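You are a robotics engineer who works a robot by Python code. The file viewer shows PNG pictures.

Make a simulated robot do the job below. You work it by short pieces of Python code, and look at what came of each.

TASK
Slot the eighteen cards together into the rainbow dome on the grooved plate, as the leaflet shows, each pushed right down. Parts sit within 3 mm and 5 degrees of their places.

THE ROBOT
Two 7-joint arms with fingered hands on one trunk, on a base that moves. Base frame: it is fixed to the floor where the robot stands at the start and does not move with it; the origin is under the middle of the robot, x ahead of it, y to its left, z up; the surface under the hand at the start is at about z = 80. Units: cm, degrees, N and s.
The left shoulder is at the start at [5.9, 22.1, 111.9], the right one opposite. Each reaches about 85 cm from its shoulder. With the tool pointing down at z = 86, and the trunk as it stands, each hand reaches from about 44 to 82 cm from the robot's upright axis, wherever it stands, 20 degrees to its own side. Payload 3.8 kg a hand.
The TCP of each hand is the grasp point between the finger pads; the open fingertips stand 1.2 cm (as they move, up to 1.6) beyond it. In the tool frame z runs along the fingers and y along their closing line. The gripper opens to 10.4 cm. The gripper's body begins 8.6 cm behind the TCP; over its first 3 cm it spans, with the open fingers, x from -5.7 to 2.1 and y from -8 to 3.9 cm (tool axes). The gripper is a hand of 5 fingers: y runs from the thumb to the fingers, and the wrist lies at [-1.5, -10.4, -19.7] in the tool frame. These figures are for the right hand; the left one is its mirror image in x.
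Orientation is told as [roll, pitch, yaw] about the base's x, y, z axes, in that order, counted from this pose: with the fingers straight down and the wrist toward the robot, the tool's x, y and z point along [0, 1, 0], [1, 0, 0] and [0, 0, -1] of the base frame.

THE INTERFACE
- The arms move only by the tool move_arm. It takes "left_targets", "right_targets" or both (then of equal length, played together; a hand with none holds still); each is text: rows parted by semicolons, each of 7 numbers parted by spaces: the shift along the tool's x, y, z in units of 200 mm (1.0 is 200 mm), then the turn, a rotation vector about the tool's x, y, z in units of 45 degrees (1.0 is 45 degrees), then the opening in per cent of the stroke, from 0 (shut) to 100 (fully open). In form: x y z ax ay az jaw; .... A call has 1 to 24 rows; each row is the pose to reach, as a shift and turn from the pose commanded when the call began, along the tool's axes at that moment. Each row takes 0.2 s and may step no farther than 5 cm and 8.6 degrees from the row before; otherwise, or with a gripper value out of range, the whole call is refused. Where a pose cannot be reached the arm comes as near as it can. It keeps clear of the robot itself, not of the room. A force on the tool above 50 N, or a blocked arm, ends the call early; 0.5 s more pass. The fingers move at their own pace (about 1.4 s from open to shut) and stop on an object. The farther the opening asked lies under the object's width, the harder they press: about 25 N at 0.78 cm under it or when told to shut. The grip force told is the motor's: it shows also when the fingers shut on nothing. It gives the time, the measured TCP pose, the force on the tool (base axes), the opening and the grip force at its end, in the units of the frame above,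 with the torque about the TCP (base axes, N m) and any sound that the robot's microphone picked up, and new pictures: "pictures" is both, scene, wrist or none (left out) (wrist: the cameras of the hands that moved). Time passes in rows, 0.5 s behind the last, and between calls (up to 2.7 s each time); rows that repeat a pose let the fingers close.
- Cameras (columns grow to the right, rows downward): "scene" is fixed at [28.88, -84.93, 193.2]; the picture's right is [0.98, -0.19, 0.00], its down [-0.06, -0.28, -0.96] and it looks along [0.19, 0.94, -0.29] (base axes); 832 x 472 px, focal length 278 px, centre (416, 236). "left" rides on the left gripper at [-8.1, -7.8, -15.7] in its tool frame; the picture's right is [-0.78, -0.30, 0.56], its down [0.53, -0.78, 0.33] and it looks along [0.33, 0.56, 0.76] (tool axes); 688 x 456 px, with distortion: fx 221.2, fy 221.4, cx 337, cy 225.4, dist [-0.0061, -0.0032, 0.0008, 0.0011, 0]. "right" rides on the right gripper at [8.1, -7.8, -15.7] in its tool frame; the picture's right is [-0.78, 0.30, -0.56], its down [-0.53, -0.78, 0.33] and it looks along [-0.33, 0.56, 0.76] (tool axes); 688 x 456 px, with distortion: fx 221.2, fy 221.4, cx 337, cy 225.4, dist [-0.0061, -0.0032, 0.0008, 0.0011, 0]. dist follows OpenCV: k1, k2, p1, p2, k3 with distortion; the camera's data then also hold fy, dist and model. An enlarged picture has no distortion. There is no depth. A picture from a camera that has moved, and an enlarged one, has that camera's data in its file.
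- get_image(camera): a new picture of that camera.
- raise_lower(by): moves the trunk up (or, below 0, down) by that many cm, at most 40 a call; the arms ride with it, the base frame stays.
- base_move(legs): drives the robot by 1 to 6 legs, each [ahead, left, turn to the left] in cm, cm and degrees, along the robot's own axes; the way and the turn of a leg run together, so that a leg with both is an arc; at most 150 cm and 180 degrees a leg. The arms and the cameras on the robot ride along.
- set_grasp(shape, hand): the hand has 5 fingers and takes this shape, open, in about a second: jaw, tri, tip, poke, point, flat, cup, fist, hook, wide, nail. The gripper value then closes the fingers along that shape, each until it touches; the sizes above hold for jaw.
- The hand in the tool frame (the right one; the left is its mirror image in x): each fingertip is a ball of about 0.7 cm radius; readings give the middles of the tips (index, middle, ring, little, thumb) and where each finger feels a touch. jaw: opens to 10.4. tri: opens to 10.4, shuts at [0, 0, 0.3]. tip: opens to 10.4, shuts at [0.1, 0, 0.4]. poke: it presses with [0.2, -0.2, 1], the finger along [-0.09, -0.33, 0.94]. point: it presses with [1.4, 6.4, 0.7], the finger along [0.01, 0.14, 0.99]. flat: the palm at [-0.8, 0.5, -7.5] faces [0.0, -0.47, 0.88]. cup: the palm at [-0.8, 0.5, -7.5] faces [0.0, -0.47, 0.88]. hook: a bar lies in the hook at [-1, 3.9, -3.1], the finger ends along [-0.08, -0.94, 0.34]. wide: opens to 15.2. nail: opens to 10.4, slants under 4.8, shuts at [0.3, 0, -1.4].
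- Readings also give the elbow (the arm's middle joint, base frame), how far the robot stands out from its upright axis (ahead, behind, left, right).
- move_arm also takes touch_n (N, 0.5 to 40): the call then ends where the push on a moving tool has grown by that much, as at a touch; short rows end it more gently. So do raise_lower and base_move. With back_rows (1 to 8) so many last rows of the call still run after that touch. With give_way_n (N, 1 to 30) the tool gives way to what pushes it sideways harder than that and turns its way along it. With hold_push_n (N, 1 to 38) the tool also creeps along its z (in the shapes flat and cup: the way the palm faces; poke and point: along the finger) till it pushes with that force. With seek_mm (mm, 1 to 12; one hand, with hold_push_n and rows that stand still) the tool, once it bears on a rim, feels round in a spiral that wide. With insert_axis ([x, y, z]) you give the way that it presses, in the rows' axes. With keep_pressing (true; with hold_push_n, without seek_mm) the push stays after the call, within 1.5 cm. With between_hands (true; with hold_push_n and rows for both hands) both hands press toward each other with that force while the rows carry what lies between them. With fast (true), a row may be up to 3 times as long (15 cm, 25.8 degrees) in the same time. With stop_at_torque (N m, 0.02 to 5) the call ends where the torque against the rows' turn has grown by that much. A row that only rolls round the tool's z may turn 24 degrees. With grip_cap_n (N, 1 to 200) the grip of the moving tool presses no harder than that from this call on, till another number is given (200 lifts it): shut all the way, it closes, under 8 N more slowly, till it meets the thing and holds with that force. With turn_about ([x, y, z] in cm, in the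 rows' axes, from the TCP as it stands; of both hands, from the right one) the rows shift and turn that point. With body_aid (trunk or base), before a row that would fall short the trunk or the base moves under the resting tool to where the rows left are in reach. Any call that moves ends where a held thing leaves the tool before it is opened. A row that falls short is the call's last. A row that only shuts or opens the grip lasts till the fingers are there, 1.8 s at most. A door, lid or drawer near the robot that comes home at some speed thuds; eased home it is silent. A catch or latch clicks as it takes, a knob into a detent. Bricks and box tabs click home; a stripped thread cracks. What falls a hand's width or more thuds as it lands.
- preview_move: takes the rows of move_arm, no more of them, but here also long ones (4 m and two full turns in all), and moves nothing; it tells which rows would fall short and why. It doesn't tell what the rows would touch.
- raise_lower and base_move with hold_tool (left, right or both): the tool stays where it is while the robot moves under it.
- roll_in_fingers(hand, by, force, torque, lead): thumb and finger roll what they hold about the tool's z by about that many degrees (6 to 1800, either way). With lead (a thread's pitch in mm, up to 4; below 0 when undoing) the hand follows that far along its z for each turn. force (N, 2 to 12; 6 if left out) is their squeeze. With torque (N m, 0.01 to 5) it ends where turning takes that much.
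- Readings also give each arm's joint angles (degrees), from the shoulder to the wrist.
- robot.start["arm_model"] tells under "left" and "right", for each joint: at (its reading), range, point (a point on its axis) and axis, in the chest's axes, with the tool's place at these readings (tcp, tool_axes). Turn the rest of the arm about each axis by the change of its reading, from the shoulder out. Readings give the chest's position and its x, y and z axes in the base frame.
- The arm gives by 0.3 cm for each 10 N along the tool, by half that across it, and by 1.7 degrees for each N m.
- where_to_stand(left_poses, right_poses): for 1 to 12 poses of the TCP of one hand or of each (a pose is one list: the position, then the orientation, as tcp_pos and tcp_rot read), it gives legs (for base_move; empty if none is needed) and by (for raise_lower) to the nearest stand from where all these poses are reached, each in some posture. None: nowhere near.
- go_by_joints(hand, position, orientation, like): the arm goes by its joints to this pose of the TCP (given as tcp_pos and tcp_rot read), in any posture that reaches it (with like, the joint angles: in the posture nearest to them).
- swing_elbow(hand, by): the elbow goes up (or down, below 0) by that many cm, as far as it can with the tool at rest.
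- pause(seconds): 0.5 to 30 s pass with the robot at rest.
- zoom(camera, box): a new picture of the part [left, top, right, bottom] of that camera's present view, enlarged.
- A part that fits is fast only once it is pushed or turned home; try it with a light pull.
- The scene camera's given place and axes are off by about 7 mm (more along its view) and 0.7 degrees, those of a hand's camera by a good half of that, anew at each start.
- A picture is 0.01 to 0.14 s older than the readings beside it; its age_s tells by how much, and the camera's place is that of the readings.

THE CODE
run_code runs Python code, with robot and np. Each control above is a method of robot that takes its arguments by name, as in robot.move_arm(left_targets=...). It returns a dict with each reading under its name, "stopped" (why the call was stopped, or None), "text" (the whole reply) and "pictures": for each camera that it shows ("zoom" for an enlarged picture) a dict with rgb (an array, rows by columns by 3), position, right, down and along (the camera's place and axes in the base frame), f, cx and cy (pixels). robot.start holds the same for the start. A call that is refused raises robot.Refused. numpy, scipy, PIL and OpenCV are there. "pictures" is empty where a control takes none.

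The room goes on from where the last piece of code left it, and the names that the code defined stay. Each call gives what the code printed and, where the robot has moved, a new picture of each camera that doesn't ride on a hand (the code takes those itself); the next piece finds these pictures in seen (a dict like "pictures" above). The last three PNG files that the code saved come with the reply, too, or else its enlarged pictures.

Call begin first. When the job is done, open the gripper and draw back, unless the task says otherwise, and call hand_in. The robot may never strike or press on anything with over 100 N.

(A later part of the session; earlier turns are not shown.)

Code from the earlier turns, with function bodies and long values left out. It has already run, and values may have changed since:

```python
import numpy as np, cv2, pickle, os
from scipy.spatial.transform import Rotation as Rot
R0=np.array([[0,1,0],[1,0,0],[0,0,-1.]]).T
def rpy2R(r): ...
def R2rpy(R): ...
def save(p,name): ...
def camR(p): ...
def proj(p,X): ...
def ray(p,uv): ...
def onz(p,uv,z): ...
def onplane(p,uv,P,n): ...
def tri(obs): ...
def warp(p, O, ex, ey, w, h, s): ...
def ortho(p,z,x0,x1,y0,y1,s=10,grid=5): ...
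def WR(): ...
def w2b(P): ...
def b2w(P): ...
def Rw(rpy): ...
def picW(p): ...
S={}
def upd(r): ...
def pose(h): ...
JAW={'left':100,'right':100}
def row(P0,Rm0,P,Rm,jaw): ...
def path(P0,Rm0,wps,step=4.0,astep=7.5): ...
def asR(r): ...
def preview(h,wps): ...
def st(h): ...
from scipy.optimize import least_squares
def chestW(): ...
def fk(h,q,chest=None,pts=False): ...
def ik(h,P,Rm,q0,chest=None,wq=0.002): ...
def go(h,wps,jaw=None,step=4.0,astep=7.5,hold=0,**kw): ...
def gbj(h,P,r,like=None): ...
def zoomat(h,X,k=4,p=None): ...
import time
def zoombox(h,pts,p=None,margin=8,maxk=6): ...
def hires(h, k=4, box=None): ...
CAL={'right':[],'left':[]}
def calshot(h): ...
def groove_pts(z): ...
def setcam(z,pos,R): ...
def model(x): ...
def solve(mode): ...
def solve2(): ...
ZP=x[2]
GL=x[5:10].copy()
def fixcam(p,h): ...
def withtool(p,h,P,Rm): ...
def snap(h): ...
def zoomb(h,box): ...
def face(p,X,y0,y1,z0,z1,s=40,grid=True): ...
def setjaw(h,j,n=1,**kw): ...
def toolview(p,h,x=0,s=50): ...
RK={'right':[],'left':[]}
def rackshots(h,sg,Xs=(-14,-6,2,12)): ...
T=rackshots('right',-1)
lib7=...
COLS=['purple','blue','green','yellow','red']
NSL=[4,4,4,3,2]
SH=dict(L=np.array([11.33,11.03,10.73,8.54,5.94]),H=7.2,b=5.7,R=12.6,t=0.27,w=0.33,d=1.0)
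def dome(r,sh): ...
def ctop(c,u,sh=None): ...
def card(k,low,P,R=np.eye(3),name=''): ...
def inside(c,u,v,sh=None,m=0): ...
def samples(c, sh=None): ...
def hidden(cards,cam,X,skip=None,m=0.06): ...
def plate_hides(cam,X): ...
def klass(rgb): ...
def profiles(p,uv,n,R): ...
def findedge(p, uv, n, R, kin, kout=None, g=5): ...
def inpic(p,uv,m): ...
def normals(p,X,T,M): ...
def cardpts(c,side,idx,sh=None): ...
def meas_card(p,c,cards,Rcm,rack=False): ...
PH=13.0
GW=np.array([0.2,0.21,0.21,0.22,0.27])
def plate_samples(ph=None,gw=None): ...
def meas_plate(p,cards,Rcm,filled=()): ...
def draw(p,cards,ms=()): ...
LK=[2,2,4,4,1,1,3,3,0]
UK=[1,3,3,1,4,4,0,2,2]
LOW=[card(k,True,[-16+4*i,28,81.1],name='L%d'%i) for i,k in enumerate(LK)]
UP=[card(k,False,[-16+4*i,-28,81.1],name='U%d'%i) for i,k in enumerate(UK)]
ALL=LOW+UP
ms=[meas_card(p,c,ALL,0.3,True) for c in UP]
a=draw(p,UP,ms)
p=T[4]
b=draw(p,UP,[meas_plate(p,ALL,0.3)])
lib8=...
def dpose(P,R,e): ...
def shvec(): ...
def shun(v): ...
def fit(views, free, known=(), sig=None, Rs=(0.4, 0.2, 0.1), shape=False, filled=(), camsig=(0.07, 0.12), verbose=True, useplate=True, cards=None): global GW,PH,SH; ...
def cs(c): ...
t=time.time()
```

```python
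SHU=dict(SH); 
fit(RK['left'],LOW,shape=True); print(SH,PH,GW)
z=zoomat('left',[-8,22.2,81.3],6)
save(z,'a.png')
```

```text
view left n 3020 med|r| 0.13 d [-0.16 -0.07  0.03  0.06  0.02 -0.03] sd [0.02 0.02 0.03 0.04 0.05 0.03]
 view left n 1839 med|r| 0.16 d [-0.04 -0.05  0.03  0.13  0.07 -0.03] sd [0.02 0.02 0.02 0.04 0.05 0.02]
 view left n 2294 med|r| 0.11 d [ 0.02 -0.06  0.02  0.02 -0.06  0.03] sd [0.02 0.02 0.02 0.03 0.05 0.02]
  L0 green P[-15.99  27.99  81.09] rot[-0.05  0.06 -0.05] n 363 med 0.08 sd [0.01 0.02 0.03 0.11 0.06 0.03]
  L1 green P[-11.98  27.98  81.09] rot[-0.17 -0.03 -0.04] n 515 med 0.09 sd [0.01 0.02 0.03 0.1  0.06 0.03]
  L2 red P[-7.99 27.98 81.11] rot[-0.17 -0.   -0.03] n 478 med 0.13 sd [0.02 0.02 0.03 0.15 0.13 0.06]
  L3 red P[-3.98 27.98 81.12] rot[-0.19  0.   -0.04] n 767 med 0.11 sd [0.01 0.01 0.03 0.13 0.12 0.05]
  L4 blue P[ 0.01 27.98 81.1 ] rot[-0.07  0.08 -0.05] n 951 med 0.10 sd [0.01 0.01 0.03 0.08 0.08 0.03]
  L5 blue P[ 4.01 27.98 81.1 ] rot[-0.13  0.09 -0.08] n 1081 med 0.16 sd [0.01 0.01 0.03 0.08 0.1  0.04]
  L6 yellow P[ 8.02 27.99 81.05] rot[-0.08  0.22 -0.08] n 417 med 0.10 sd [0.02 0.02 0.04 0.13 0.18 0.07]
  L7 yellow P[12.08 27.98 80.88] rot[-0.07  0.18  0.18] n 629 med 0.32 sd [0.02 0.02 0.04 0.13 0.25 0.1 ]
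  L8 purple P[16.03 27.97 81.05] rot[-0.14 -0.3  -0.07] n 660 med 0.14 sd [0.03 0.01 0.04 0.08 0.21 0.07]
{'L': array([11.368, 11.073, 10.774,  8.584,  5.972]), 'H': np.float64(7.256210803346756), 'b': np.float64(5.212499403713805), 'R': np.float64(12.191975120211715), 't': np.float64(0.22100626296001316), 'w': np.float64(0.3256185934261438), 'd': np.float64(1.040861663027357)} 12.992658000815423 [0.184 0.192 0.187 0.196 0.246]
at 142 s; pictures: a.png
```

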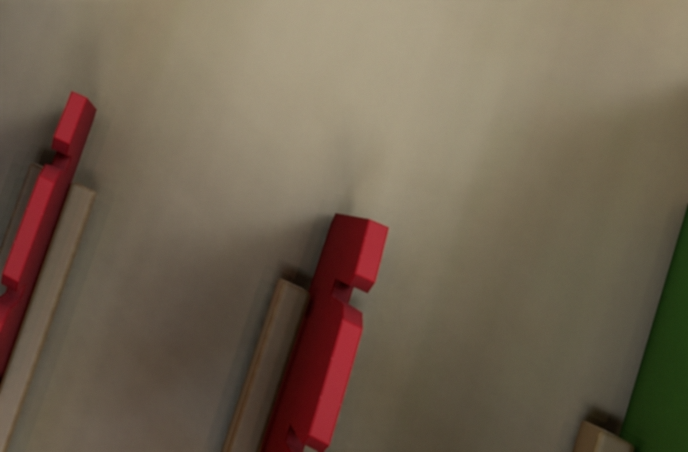

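```python
SH=dict(L=np.array([11.39,11.09,10.79,8.59,5.99]),H=7.21,b=5.21,R=12.19,t=0.24,w=0.31,d=1.07); PH=12.99; GW=np.array([0.2,0.205,0.2,0.205,0.255])
for i in range(9):
    LOW[i]['P']=np.array([-16+4*i,27.98,81.12]); LOW[i]['R']=np.eye(3); UP[i]['P']=np.array([-16+4*i,-27.97,81.13]); UP[i]['R']=np.eye(3)
lib9=r'''
FILLED=[]; PLACED=[]
def mv(h,base,wps,jaw=None,step=4.0,astep=7.5,hold=0,**kw):
    # rows from a given (seen) pose
    if jaw is not None: JAW[h]=jaw
    pts=path(base[0],base[1],[(np.asarray(P,float),asR(r)) for P,r in wps],step,astep); pts+=[pts[-1]]*hold
    assert len(pts)<=24,len(pts)
    r=upd(robot.move_arm(**{h+'_targets':';'.join(row(base[0],base[1],P,Rm,JAW[h]) for P,Rm in pts)},**kw))
    if r['stopped']: print('STOP',r['stopped'])
    return r
def corners(c,m=0.5,u=(-1,1)):
    L=SH['L'][c['k']]; return np.array([[0,a*(L+m),b] for a in u for b in(-m,ctop(c,0.)+m)])@c['R'].T+c['P']
def cardshots(h,c,p=None,extra=None,split=True):
    p=p or snap(h); T=[]
    for u in ([(-1,0.1),(-0.1,1)] if split else [(-1,1)]):
        pts=corners(c,0.7,u)
        if extra is not None: pts=np.vstack([pts,pts*[1,1,0]+[0,0,extra]])
        T.append(zoombox(h,pts,p,maxk=4))
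    return T
def inrack(sg): return [c for c in ALL if c['P'][1]*sg>20 and c['P'][2]<81.5]
def toolstr(t): return 'tool P%s rpy%s'%(np.round(t[0],2),np.round(R2rpy(t[1]),2))
def rackfix(h,c):
    sg=np.sign(c['P'][1]); T=cardshots(h,c,split=False); fit([T],[],known=inrack(sg),Rs=(0.3,0.12),verbose=False,filled=FILLED); print(toolstr(T[0]['tool'])); return T
def sheet(T,cards=None,name='a.png',n=2):
    ims=[draw(p,cards or [],p.get('ms',())) for p in T]; H=max(i.shape[0] for i in ims); W=max(i.shape[1] for i in ims)
    ims=[np.pad(i,((0,H-i.shape[0]),(0,W-i.shape[1]),(0,0))) for i in ims]
    while len(ims)%n: ims.append(ims[0]*0)
    save(np.vstack([np.hstack(ims[i:i+n]) for i in range(0,len(ims),n)]),name)
'''
open('lib9.py','w').write(lib9); exec(lib9)
c=LOW[2]; top=c['P'][2]+ctop(c,0.)
go('left',[([-8,28,97],[0,0,0])],jaw=9); go('left',[([-8,28,top+2.2],[0,0,0])],hold=1); print(st('left'),top)
go('right',[([0,-16,97],[20,0,70])]); print(st('right'))
T=rackfix('left',c); sheet(T+[zoomat('right',[-8,28,88],6)],[c]); print(S['left_fingertips'])
```

```text
l P[-8.21 27.71 89.76] rpy[0.2 0.6 0. ] F[-0.2 -0.2  0.4] M[ 0.01 -0.01  0.03] gap 1.02 gf 0.0 q[ 60  77 -52 125  56 -69  49] stop=None 87.40079453307439
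r P[  0.05 -15.73  96.93] rpy[20.2 -0.1 70.2] F[-0.5 -0.1 -0.2] M[-0.04  0.    0.  ] gap 1.46 gf 0.1 q[ 82  32 -48  60 100 -96 -37] stop=None
tool P[-8.14 27.7  89.82] rpy[ 0.23  0.59 -0.07]
[[-0.91, 1.2, 0.43], [0.88, 1.26, 0.39], [2.51, -0.72, -5.66], [3.58, -0.77, -6.09], [0.05, -1.28, 0.3]]
at 147 s; pictures: scene, a.png
```

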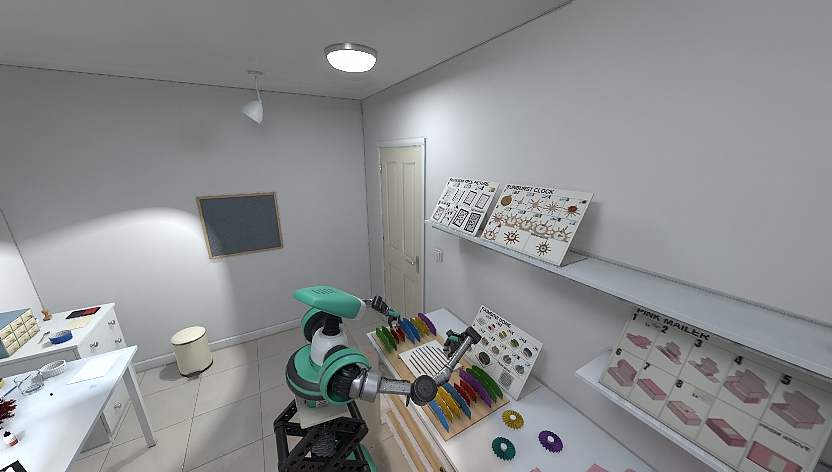

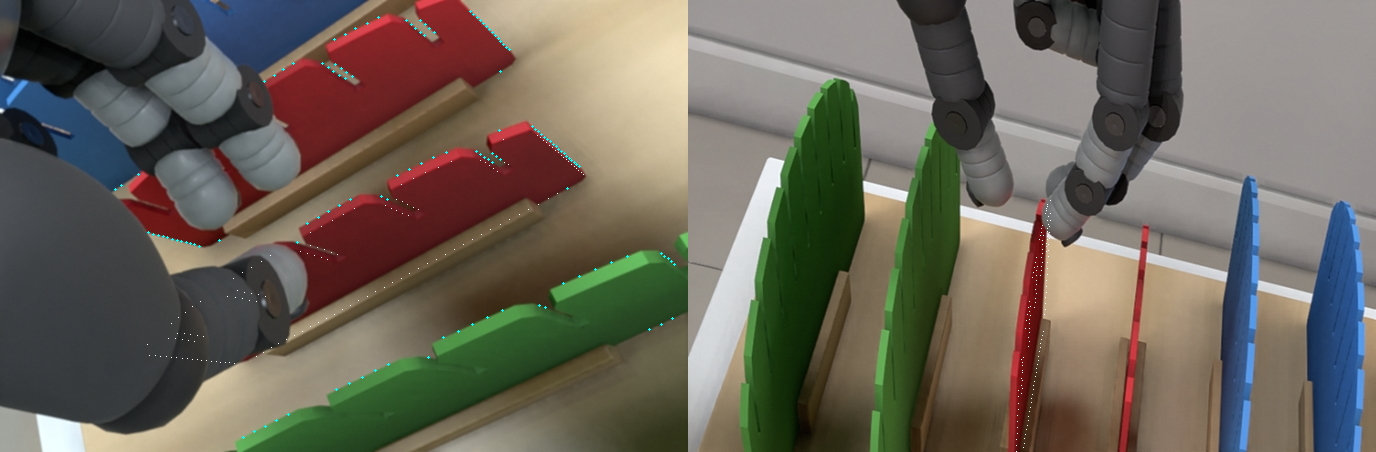

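```python
mv('left',T[0]['tool'],[([-8,27.98,top+1.8],[0,0,0])],hold=1)
T=rackfix('left',c)
mv('left',T[0]['tool'],[([-8,27.98,top-0.35],[0,0,0])],step=0.8,hold=1,touch_n=4); print(st('left'))
T=rackfix('left',c); z1=zoomat('right',[-8,28,87],6)
r=setjaw('left',0,3,grip_cap_n=12); print(r['text'])
z2=zoomat('right',[-8,28,87],6)
T2=cardshots('left',c,split=False)
sheet(T+[z1]+T2+[z2],[])
```

```text
tool P[-7.95 28.02 89.2 ] rpy[-0.04  0.2  -0.06]
l P[-7.96 27.99 86.86] rpy[-0.4 -0.2  0. ] F[ 0.1 -0.3  0. ] M[0.   0.   0.01] gap 1.02 gf 0.0 q[ 57  77 -54 124  52 -64  51] stop=None
tool P[-7.88 27.93 86.98] rpy[-0.35 -0.28 -0.13]
time_s: 150.5
left_tcp_pos: [44.5, 65.33, 86.89]
left_tcp_rot: [-0.4, -0.2, 19.7]
left_contact_force: [0.6, 0.3, 0.5]
left_mean force: [0.0, 0.03, -0.08]
left_moment: [0.0, -0.04, 0.03]
left_finger_gap: 0.0
left_grasp_force: 12.3
left_shape: tri
left_fingertips: [[-0.91, 0.22, 0.35], [0.89, 0.27, 0.28], [2.52, -0.77, -5.94], [3.6, -0.74, -6.61], [-0.01, -0.53, 0.16]]
left_touch: [[-0.87, -0.28, 0.4], [0.95, -0.15, 0.3], -, -, [0.01, -0.28, 0.17]]
left_joint angles: [56.9, 77.2, -54.0, 123.7, 51.7, -63.5, 50.6]
left_elbow: [2.81, 74.47, 107.57]
right_tcp_pos: [66.86, 26.74, 96.99]
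right_tcp_rot: [20.0, 0.0, 89.7]
right_contact_force: [-0.6, 0.2, -0.3]
right_mean force: [0.17, 0.06, -0.07]
right_moment: [-0.02, -0.04, -0.01]
right_finger_gap: 1.46
right_grasp_force: 0.0
right_shape: tri
right_fingertips: [[0.92, 1.53, 0.4], [-0.92, 1.48, 0.4], [-2.52, -0.72, -5.52], [-3.69, -0.81, -6.06], [0.0, -1.63, 0.37]]
right_joint angles: [81.7, 32.0, -47.9, 60.6, 99.8, -95.6, -36.7]
right_elbow: [48.04, -0.69, 105.93]
left joints allow a turn about the tool's z of: [210.0, -130.0]
trunk travel left (down, up): [-20.0, 25.6]
robot x, y, heading: [7.11, 22.56, 19.4]
stands out: [67.1, 38.2, 57.3, 43.2]
chest position: [8.68, 23.16, 112.68]
chest axes: [[0.9288, 0.329, -0.1705], [-0.3338, 0.9426, 0.0], [0.1607, 0.0569, 0.9854]]
at 151 s; pictures: scene, a.png
```

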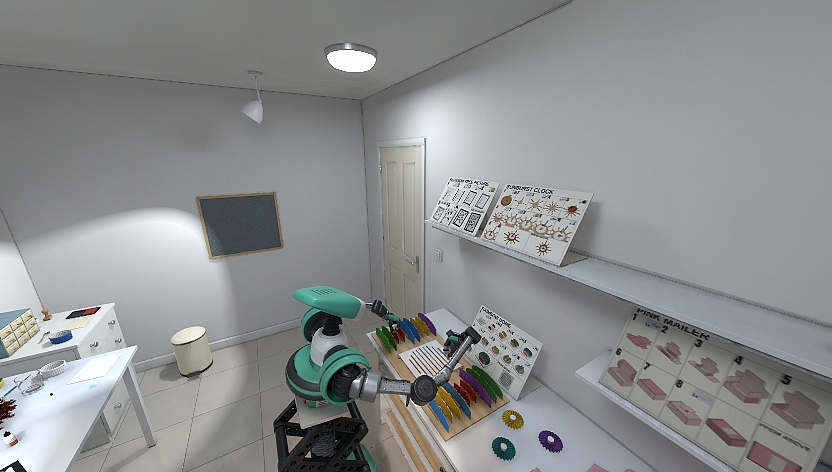

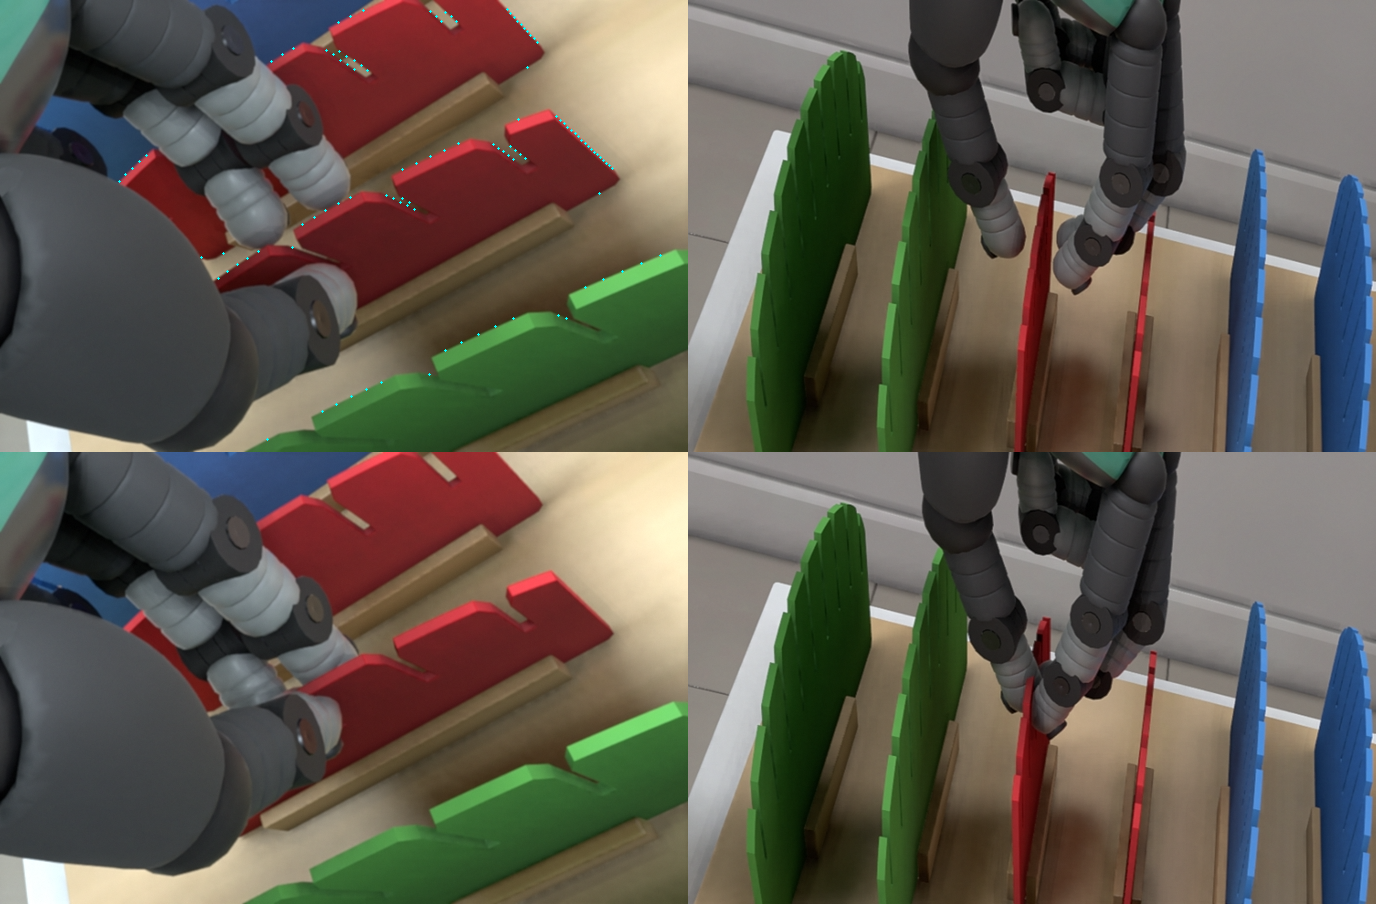

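```python
lib10=r'''
HELD={}
def rel(h,dP,step=1.0,hold=0,drot=None,**kw):
    P,Rm=pose(h); R2=Rm if drot is None else Rot.from_rotvec(drot,degrees=True).as_matrix()@Rm
    return mv(h,(P,Rm),[(P+np.array(dP,float),R2)],step=step,hold=hold,**kw)
def attach(h,c,tool): HELD[h]=(c,tool[1].T@(c['P']-tool[0]),tool[1].T@c['R'])
def predict(h,tool):
    c,p,R=HELD[h]; c['P']=tool[0]+tool[1]@p; c['R']=tool[1]@R
def heldstr(h):
    c,p,R=HELD[h]; return 'in hand p%s rot%s'%(np.round(p,2),np.round(Rot.from_matrix(R0@R).as_euler('xyz',degrees=True),2))
def toolfor(h,P,R=np.eye(3)):
    c,p,Rc=HELD[h]; Rm=R@Rc.T; return np.array(P,float)-Rm@p,Rm
def mf(h): return np.round(np.array(S.get(h+'_mean force',S[h+'_contact_force']))@WR(),2)
'''
open('lib10.py','w').write(lib10); exec(lib10)
attach('left',c,T[0]['tool'])
rel('left',[0,0,2.0],step=0.4,hold=2); print(st('left'),mf('left'),S['left_fingertips'])
p=snap('left'); predict('left',p['tool']); T=cardshots('left',c,p,split=False); T2=cardshots('right',c,split=False)
fit([T,T2],[c],known=inrack(1),Rs=(0.6,0.3,0.12)); attach('left',c,T[0]['tool']); print(heldstr('left'))
sheet(T+T2,[c])
```

```text
l P[-7.76 28.09 89.21] rpy[-0.4 -0.2  0. ] F[ 0.9 -0.2  0.6] M[ 0.01  0.01 -0.02] gap 0.00 gf 12.1 q[ 59  77 -52 124  55 -66  49] stop=None [ 0.32  0.15 -0.24] [[-0.91, 0.22, 0.35], [0.89, 0.27, 0.28], [2.43, -0.51, -6.41], [3.69, -0.51, -7.02], [-0.01, -0.53, 0.16]]
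 view left n 147 med|r| 0.15 d [-0.06 -0.12 -0.01  0.04 -0.01 -0.03] sd [0.01 0.01 0.03 0.1  0.09 0.07]
 view right n 591 med|r| 0.11 d [-0.11  0.03  0.01  0.03  0.16  0.04] sd [0.02 0.03 0.05 0.06 0.05 0.02]
  L2 red P[-8.4  28.15 83.48] rot[ 1.59  1.98 -1.66] n 162 med 0.09 sd [0.01 0.02 0.03 0.2  0.13 0.09]
in hand p[ 0.24 -0.54  5.78] rot[ 1.94  2.24 -1.57]
at 152 s; pictures: scene, a.png
```

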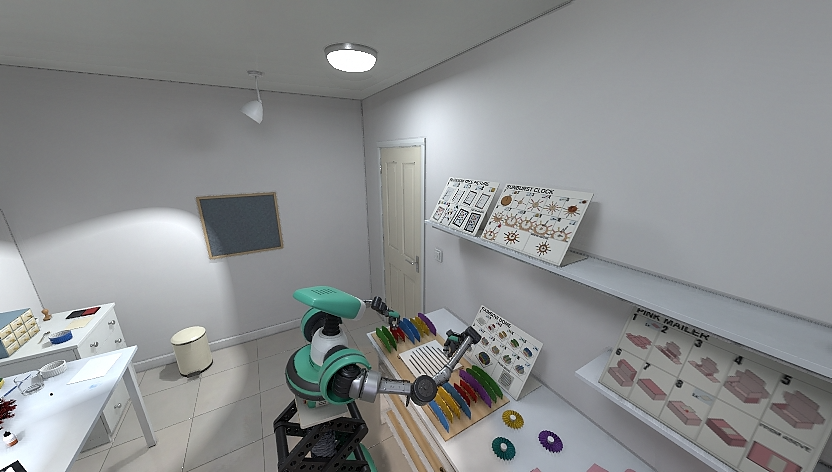

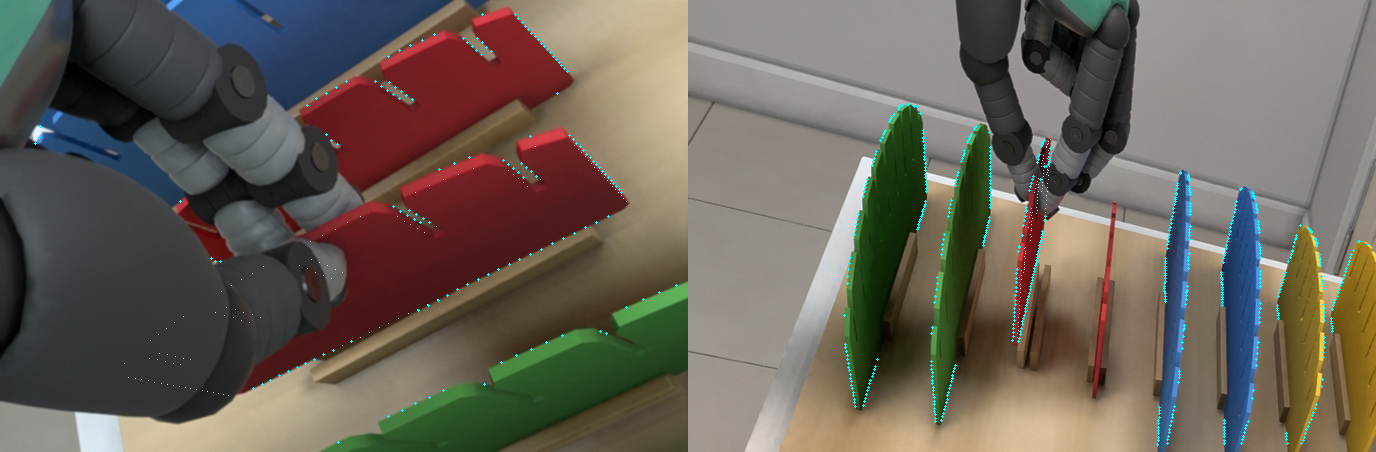

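```python
lib11=r'''
def landmarks(c): return [d for d in PLACED if d is not c]
def look(h,c,obs=None,Rs=(0.4,0.2,0.1),show=True,sig=None,extra=None,upd_=True,split=True):
    p=snap(h)
    if h in HELD: predict(h,p['tool'])
    V=[cardshots(h,c,p,extra=ZP if extra is None else extra,split=split)]
    V[0].append(zoombox(h,[[x_,y_,ZP] for x_ in(-13.2,13.2) for y_ in(-13.2,13.2)],p))
    if obs:
        q=snap(obs); V.append(cardshots(obs,c,q,extra=ZP if extra is None else extra,split=False))
        V[1].append(zoombox(obs,[[x_,y_,ZP] for x_ in(-13.2,13.2) for y_ in(-13.2,13.2)],q))
    fit(V,[c],known=landmarks(c),Rs=Rs,filled=FILLED,sig=sig)
    if h in HELD and upd_: attach(h,c,V[0][0]['tool']); print(' ',toolstr(V[0][0]['tool']),heldstr(h))
    if show: sheet(V[0][:-1]+(V[1] if obs else V[0][-1:]),[c])
    return V
'''
open('lib11.py','w').write(lib11); exec(lib11)
P,Rm=toolfor('left',[-8.4,28,91]); go('left',[(P,Rm)])
P,Rm=toolfor('left',[-9.6,0,91]); P2,Rm=toolfor('left',[-9.6,0,ZP+2.5]); print(preview('left',[(P,Rm),(P2,Rm)]))
go('left',[(P,Rm),(P2,Rm)],step=3); P2,Rm=toolfor('left',[-9.6,0,ZP+1.0]); go('left',[(P2,Rm)],hold=1); print(st('left'))
V=look('left',c,'right')
```

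```text
every row is in reach
left fingertips at the last pose, as now bent (base frame): [[53.4, 37.5, 90.8], [52.8, 39.2, 90.8], [51.1, 40.6, 97.5], [50.7, 41.7, 97.9], [52.2, 38.0, 90.9]]
l P[-9.22 -0.1  89.46] rpy[-1.8 -1.9  1.9] F[ 0.2  0.5 -0.6] M[-0.02 -0.02 -0.02] gap 0.00 gf 12.0 q[ 75  27 -73 116  34 -97  79] stop=None
 view left n 591 med|r| 0.19 d [ 0.11 -0.02  0.02  0.16 -0.01 -0.03] sd [0.01 0.02 0.02 0.07 0.05 0.04]
 view right n 821 med|r| 0.23 d [-0.09  0.06  0.02  0.04  0.15  0.07] sd [0.02 0.02 0.03 0.05 0.06 0.03]
  L2 red P[-9.8  -0.18 83.59] rot[-1.26  4.32 -1.88] n 370 med 0.18 sd [0.01 0.02 0.02 0.15 0.08 0.06]
  tool P[-9.07 -0.12 89.46] rpy[-1.59 -1.91  1.86] in hand p[ 0.12 -0.92  5.84] rot[ 0.21  6.33 -3.57]
at 157 s; pictures: scene, a.png
```

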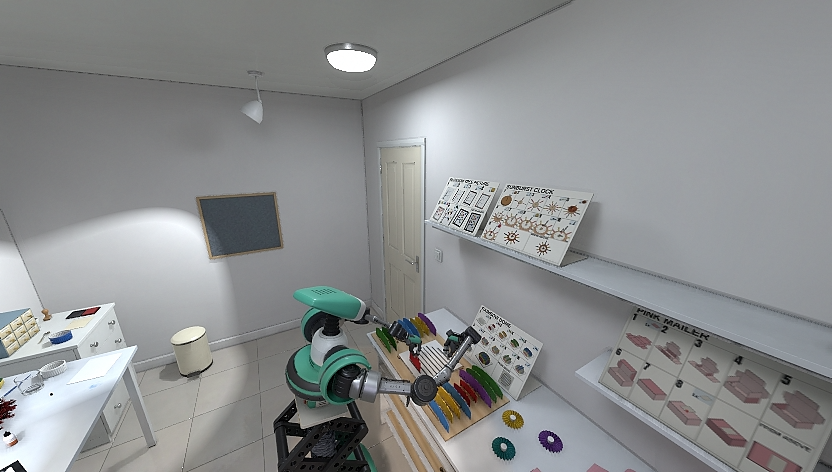

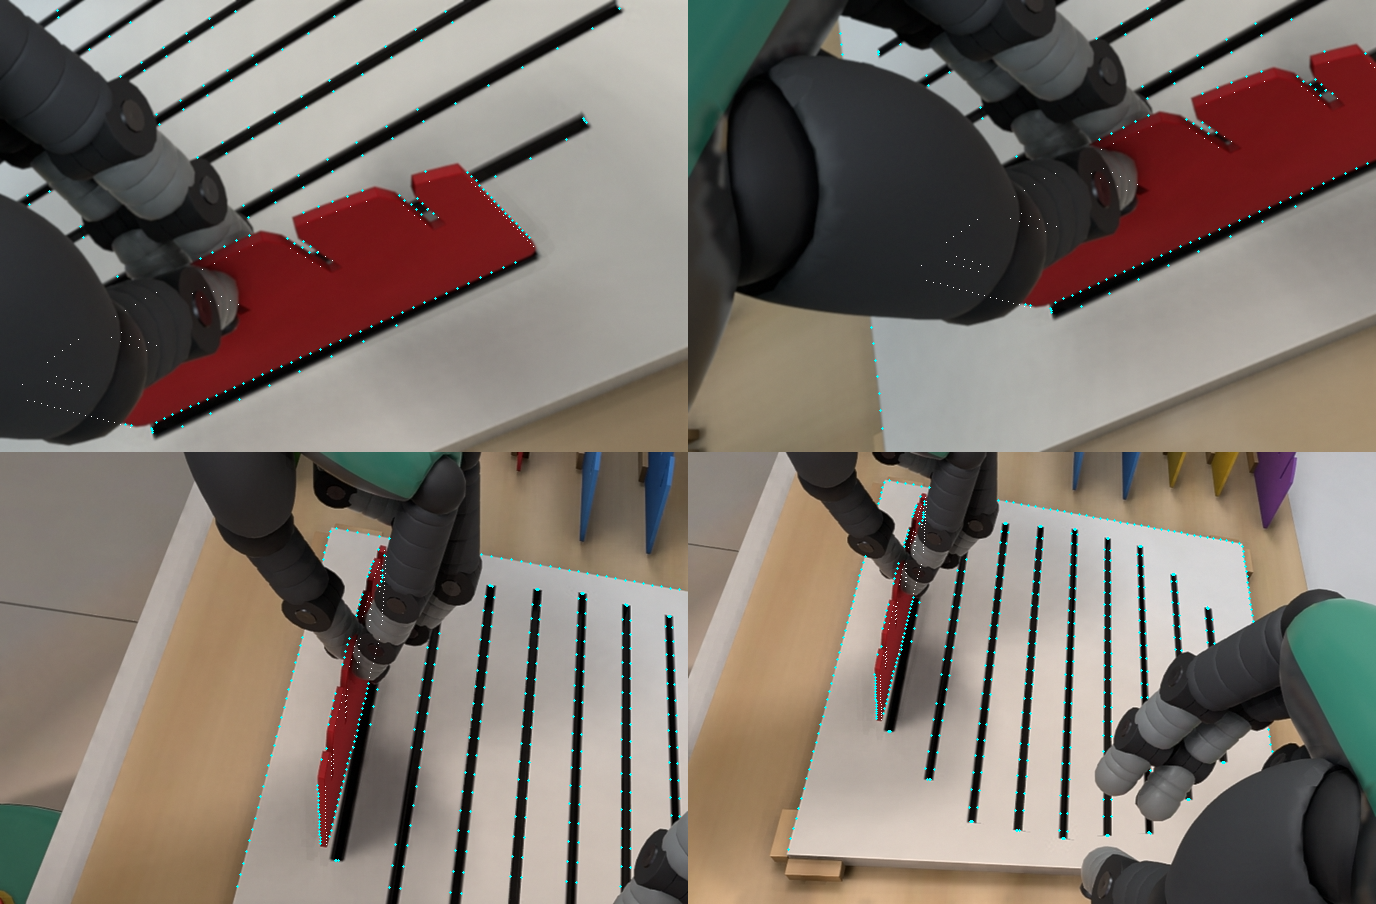

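```python
print(S['left_fingertips'],S.get('left_touch'))
for i in range(2):
    upd(robot.pause(seconds=2)); print(st('left'),S['left_fingertips'],S.get('left_touch'))
    V=look('left',c,'right',Rs=(0.3,0.2,0.1))
```

```text
[[-0.82, 0.26, 0.35], [0.81, 0.42, 0.36], [2.48, -0.48, -6.57], [3.69, -0.51, -7.02], [-0.01, -0.53, 0.16]] [[-0.68, -0.27, 0.4], [0.91, -0.16, 0.29], None, None, [-0.02, -0.38, 0.21]]
l P[-9.21 -0.11 89.45] rpy[-1.8 -1.9  1.9] F[-0.3 -0.8 -0.2] M[-0.01 -0.03  0.02] gap 0.00 gf 10.6 q[ 75  27 -73 116  34 -97  79] stop=None [[-0.85, 0.3, 0.36], [1.0, 0.34, 0.25], [2.48, -0.48, -6.57], [3.69, -0.51, -7.02], [-0.01, -0.53, 0.16]] [[-0.91, -0.23, 0.26], [0.89, -0.19, 0.18], None, None, [-0.14, -0.31, 0.22]]
 view left n 573 med|r| 0.20 d [ 0.09 -0.01  0.05  0.15  0.02 -0.01] sd [0.01 0.01 0.02 0.07 0.06 0.05]
 view right n 760 med|r| 0.24 d [-0.09  0.07  0.02  0.03  0.16  0.06] sd [0.02 0.02 0.03 0.05 0.06 0.03]
  L2 red P[-9.84 -0.19 83.66] rot[-1.    4.74  2.5 ] n 330 med 0.22 sd [0.01 0.01 0.02 0.16 0.09 0.07]
  tool P[-9.08 -0.11 89.47] rpy[-1.6  -1.87  1.88] in hand p[ 0.11 -0.95  5.79] rot[0.63 6.6  0.81]
l P[-9.21 -0.11 89.45] rpy[-1.8 -1.9  1.9] F[-0.  -0.1 -0.1] M[-0.03 -0.02 -0.03] gap 0.00 gf 12.3 q[ 75  27 -73 116  34 -97  79] stop=None [[-0.85, 0.3, 0.36], [0.89, 0.39, 0.45], [2.48, -0.48, -6.57], [3.69, -0.51, -7.02], [-0.01, -0.53, 0.16]] [[-0.9, -0.19, 0.27], [0.92, -0.2, 0.29], None, None, [0.04, -0.22, 0.16]]
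 view left n 588 med|r| 0.20 d [ 0.09 -0.01  0.06  0.14  0.02 -0.  ] sd [0.01 0.01 0.02 0.06 0.05 0.04]
 view right n 849 med|r| 0.23 d [-0.09  0.07  0.02  0.03  0.15  0.06] sd [0.02 0.02 0.03 0.05 0.06 0.03]
  L2 red P[-9.9  -0.33 83.63] rot[-2.56  5.26  0.38] n 410 med 0.19 sd [0.01 0.01 0.02 0.15 0.08 0.05]
  tool P[-9.08 -0.11 89.48] rpy[-1.61 -1.87  1.88] in hand p[-0.03 -1.01  5.82] rot[-0.99  7.17 -1.31]
at 161 s; pictures: scene, a.png
```

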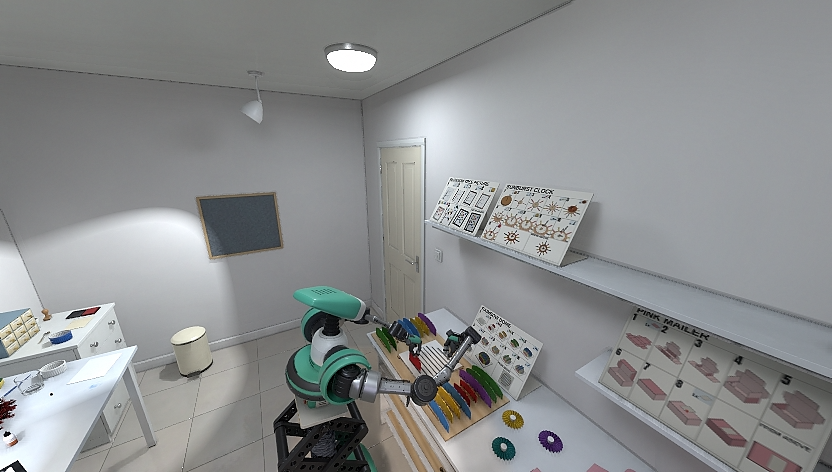

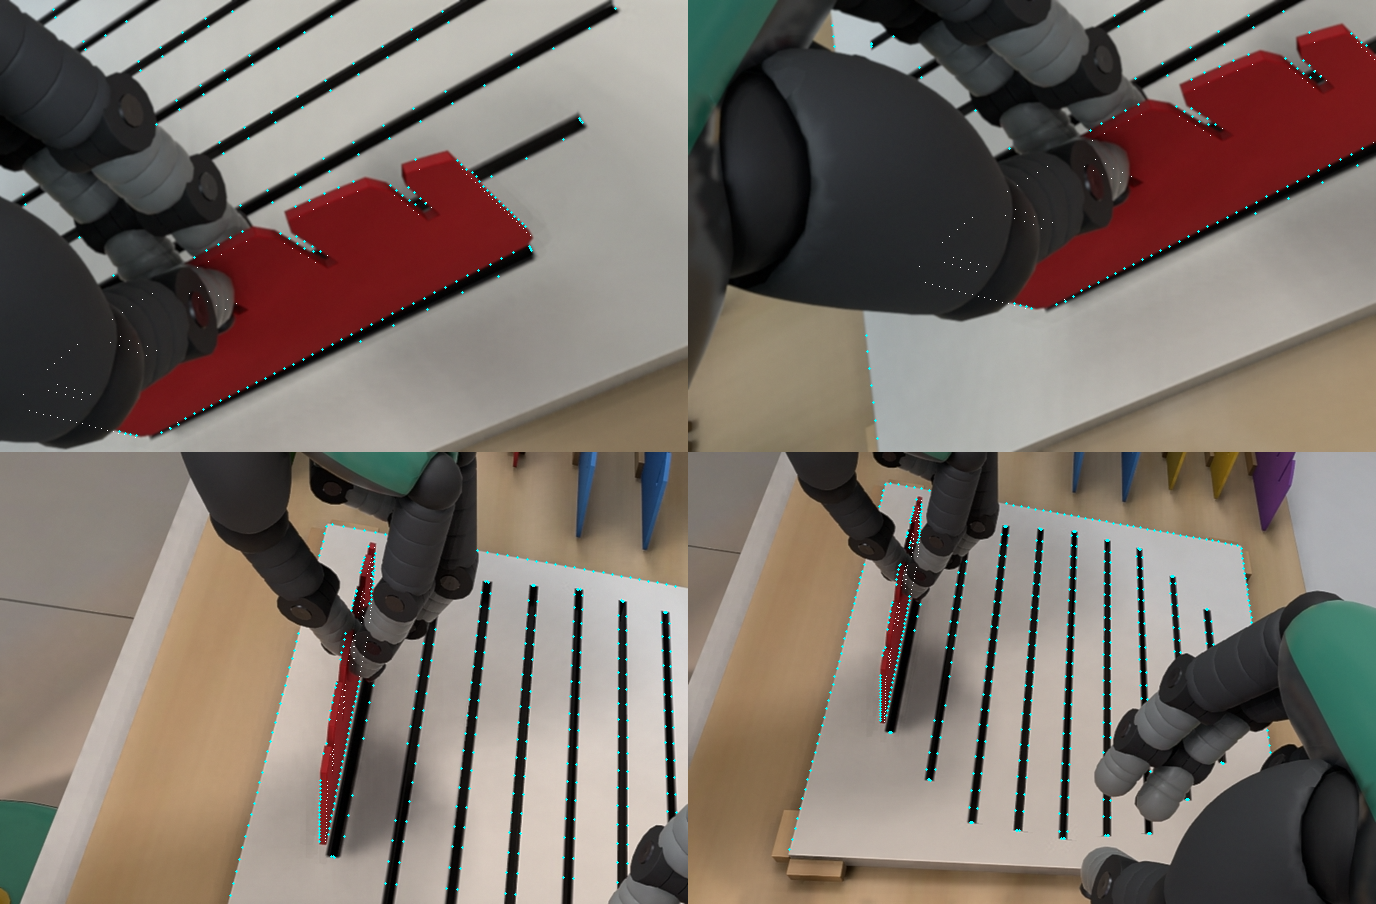

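```python
setjaw('left',0,3,grip_cap_n=5); print(st('left'),S['left_fingertips'],S.get('left_touch'))
for i in range(2):
    upd(robot.pause(seconds=1.5)); print(st('left'),S['left_fingertips'],S.get('left_touch'))
    V=look('left',c,'right',Rs=(0.4,0.2,0.1))
```

```text
l P[-9.21 -0.11 89.45] rpy[-1.8 -1.9  1.9] F[-0.4  0.7 -0.6] M[0.01 0.02 0.02] gap 0.00 gf 5.5 q[ 75  27 -73 116  34 -97  79] stop=None [[-0.85, 0.3, 0.36], [0.89, 0.39, 0.45], [2.48, -0.48, -6.57], [3.69, -0.51, -7.02], [0.02, -0.65, 0.33]] [[-0.93, -0.28, 0.42], [0.96, -0.22, 0.38], None, None, [-0.04, -0.41, 0.35]]
l P[-9.21 -0.11 89.45] rpy[-1.8 -1.9  1.9] F[-0.7  0.1 -0.1] M[0.03 0.02 0.02] gap 0.00 gf 5.3 q[ 75  27 -73 116  34 -97  79] stop=None [[-0.85, 0.3, 0.36], [0.89, 0.39, 0.45], [2.48, -0.49, -6.52], [3.6, -0.64, -6.97], [0.02, -0.65, 0.33]] [[-0.85, -0.28, 0.25], [0.9, -0.24, 0.3], None, None, [-0.03, -0.35, 0.29]]
 view left n 583 med|r| 0.19 d [ 0.11 -0.02  0.02  0.18 -0.04  0.  ] sd [0.01 0.01 0.02 0.06 0.05 0.04]
 view right n 838 med|r| 0.23 d [-0.08  0.07  0.02  0.03  0.19  0.06] sd [0.02 0.02 0.03 0.05 0.06 0.03]
  L2 red P[-9.66 -0.34 83.57] rot[-2.72  2.44 -1.1 ] n 378 med 0.14 sd [0.01 0.01 0.02 0.15 0.08 0.05]
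  tool P[-9.07 -0.12 89.44] rpy[-1.57 -1.93  1.88] in hand p[-0.04 -0.79  5.86] rot[-1.25  4.45 -2.87]
l P[-9.21 -0.11 89.45] rpy[-1.8 -1.9  1.9] F[-0.5 -0.1 -0.5] M[ 0.01  0.01 -0.02] gap 0.00 gf 5.2 q[ 75  27 -73 116  34 -97  79] stop=None [[-0.85, 0.3, 0.36], [0.89, 0.39, 0.45], [2.48, -0.49, -6.52], [3.6, -0.64, -6.97], [0.02, -0.65, 0.33]] [[-0.85, -0.28, 0.33], [0.96, -0.22, 0.36], None, None, [0.04, -0.43, 0.35]]
 view left n 584 med|r| 0.19 d [ 0.11 -0.02  0.02  0.18 -0.04 -0.  ] sd [0.01 0.01 0.02 0.06 0.05 0.04]
 view right n 832 med|r| 0.22 d [-0.08  0.07  0.02  0.03  0.19  0.07] sd [0.02 0.02 0.03 0.05 0.06 0.03]
  L2 red P[-9.66 -0.34 83.56] rot[-2.72  2.43 -1.1 ] n 378 med 0.15 sd [0.01 0.01 0.02 0.15 0.08 0.05]
  tool P[-9.07 -0.12 89.44] rpy[-1.57 -1.93  1.88] in hand p[-0.04 -0.79  5.86] rot[-1.25  4.44 -2.86]
at 165 s; pictures: scene, a.png
```

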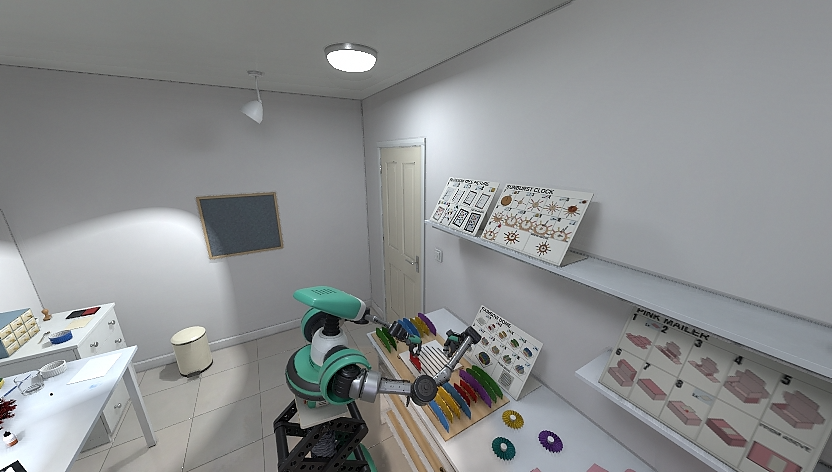

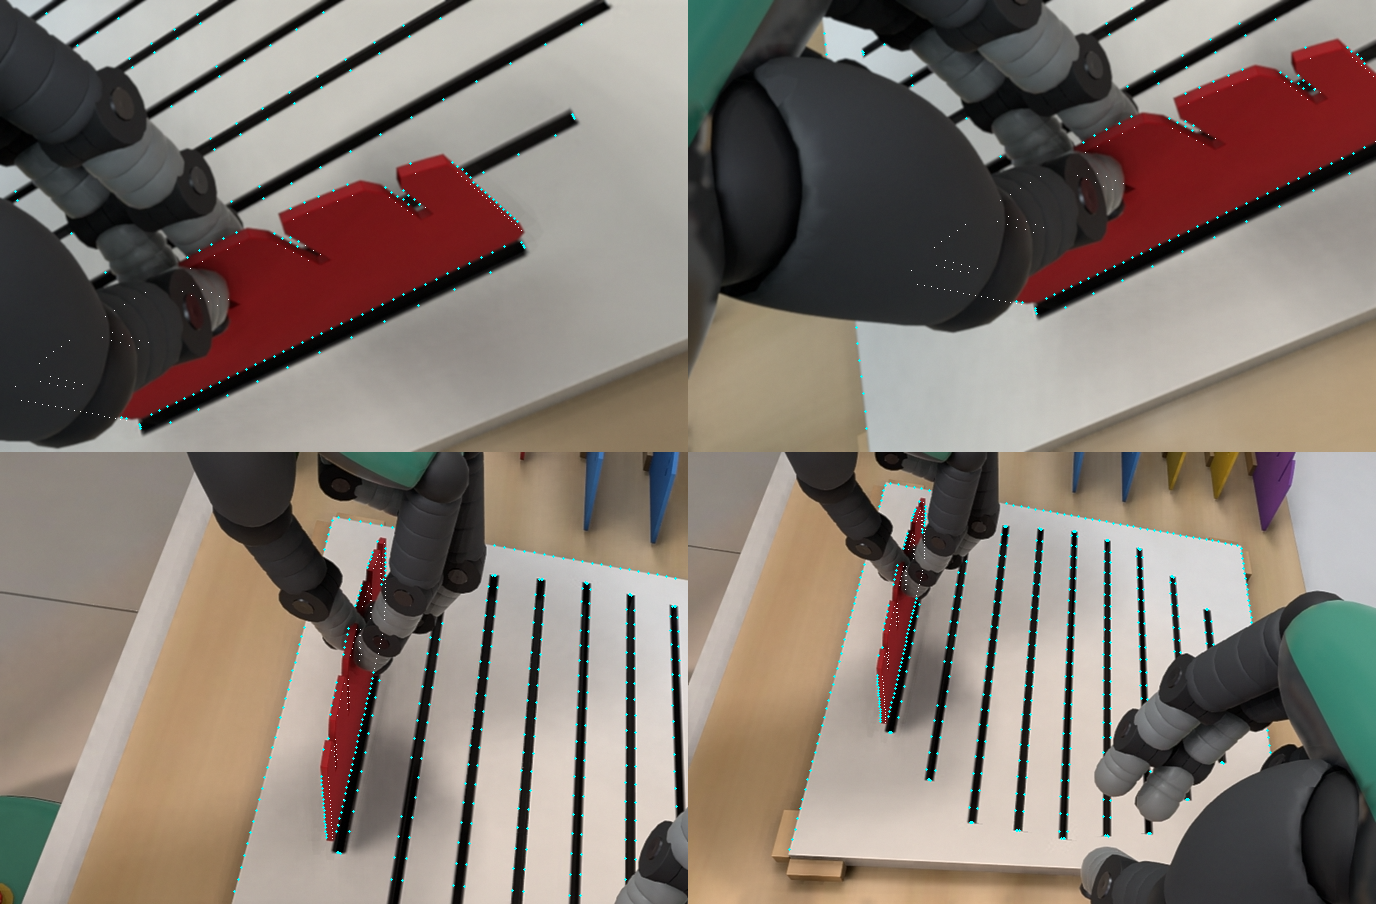

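```python
def aim(h,V,P,R=np.eye(3),**kw):
    Pt,Rt=toolfor(h,P,R); kw.setdefault('hold',1); kw.setdefault('step',1.0); kw.setdefault('astep',2.0)
    return mv(h,V[0][0]['tool'],[(Pt,Rt)],**kw)
aim('left',V,[-9.6,0,ZP+0.7]); V=look('left',c,'right',Rs=(0.3,0.15,0.1))
aim('left',V,[-9.6,0,ZP+0.3]); V=look('left',c,'right',Rs=(0.3,0.15,0.1)); print(st('left'))
```

```text
view left n 605 med|r| 0.22 d [ 0.05 -0.18  0.03  0.14  0.04 -0.07] sd [0.01 0.01 0.02 0.06 0.05 0.04]
 view right n 788 med|r| 0.23 d [-0.08  0.07  0.02  0.04  0.19  0.07] sd [0.02 0.02 0.03 0.05 0.06 0.03]
  L2 red P[-9.58 -0.11 83.29] rot[-0.15 -0.2  -0.24] n 361 med 0.17 sd [0.01 0.01 0.02 0.14 0.08 0.06]
  tool P[-9.27 -0.14 89.2 ] rpy[ 0.9  -4.79  2.54] in hand p[-0.05 -0.81  5.86] rot[-1.29  4.54 -2.87]
 view left n 568 med|r| 0.20 d [ 0.02 -0.01  0.16  0.19 -0.02 -0.05] sd [0.01 0.01 0.02 0.06 0.05 0.04]
 view right n 792 med|r| 0.23 d [-0.1   0.07  0.02  0.03  0.16  0.07] sd [0.02 0.02 0.03 0.06 0.06 0.03]
  L2 red P[-9.57  0.01 82.85] rot[0.13 0.22 0.18] n 372 med 0.19 sd [0.01 0.01 0.02 0.15 0.08 0.06]
  tool P[-9.21 -0.04 88.73] rpy[ 1.21 -4.3   3.03] in hand p[-0.05 -0.8   5.84] rot[-1.29  4.46 -2.95]
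l P[-9.2   0.02 88.49] rpy[ 1.  -4.3  3. ] F[ 0.  -1.2  0.5] M[0.04 0.02 0.01] gap 0.00 gf 4.8 q[ 76  26 -75 116  30 -99  80] stop=None
at 167 s; pictures: scene, a.png
```

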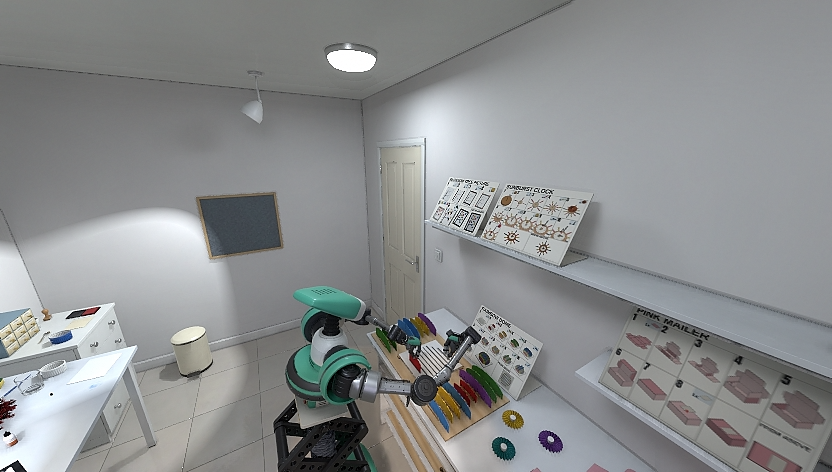

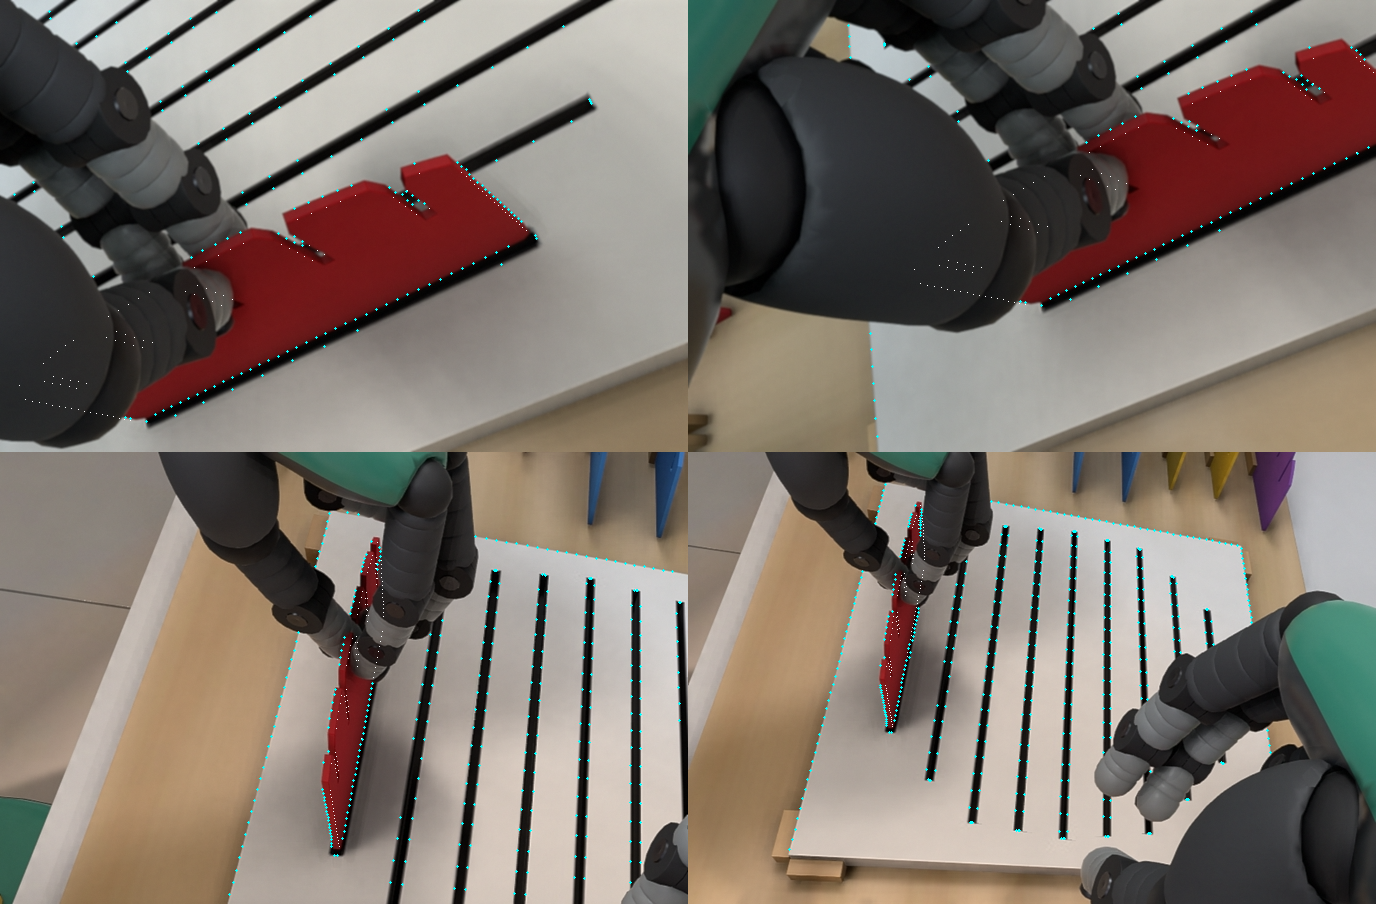

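```python
r=aim('left',V,[-9.6,0,ZP-0.7],step=0.15,touch_n=3,hold=2); print(st('left'),mf('left'))
V=look('left',c,'right',Rs=(0.4,0.15,0.1))
```

```text
l P[-9.25  0.11 87.41] rpy[ 0.7 -4.7  3.1] F[ 0.  -0.5 -0.7] M[ 0.01 -0.03  0.04] gap 0.00 gf 5.0 q[ 74  26 -76 116  28 -98  81] stop=None [ 0.73 -0.15 -0.16]
 view left n 405 med|r| 0.23 d [ 0.1  -0.13  0.16  0.11  0.06 -0.07] sd [0.01 0.01 0.02 0.07 0.06 0.05]
 view right n 715 med|r| 0.25 d [-0.1   0.07  0.01  0.04  0.12  0.08] sd [0.02 0.02 0.03 0.06 0.07 0.03]
  L2 red P[-9.63 -0.01 81.67] rot[-0.44  0.83  0.08] n 208 med 0.22 sd [0.03 0.02 0.03 0.22 0.28 0.1 ]
  tool P[-9.22 -0.02 87.58] rpy[ 0.87 -4.61  3.04] in hand p[-0.06 -0.88  5.86] rot[-1.55  5.39 -3.05]
at 169 s; pictures: scene, a.png
```

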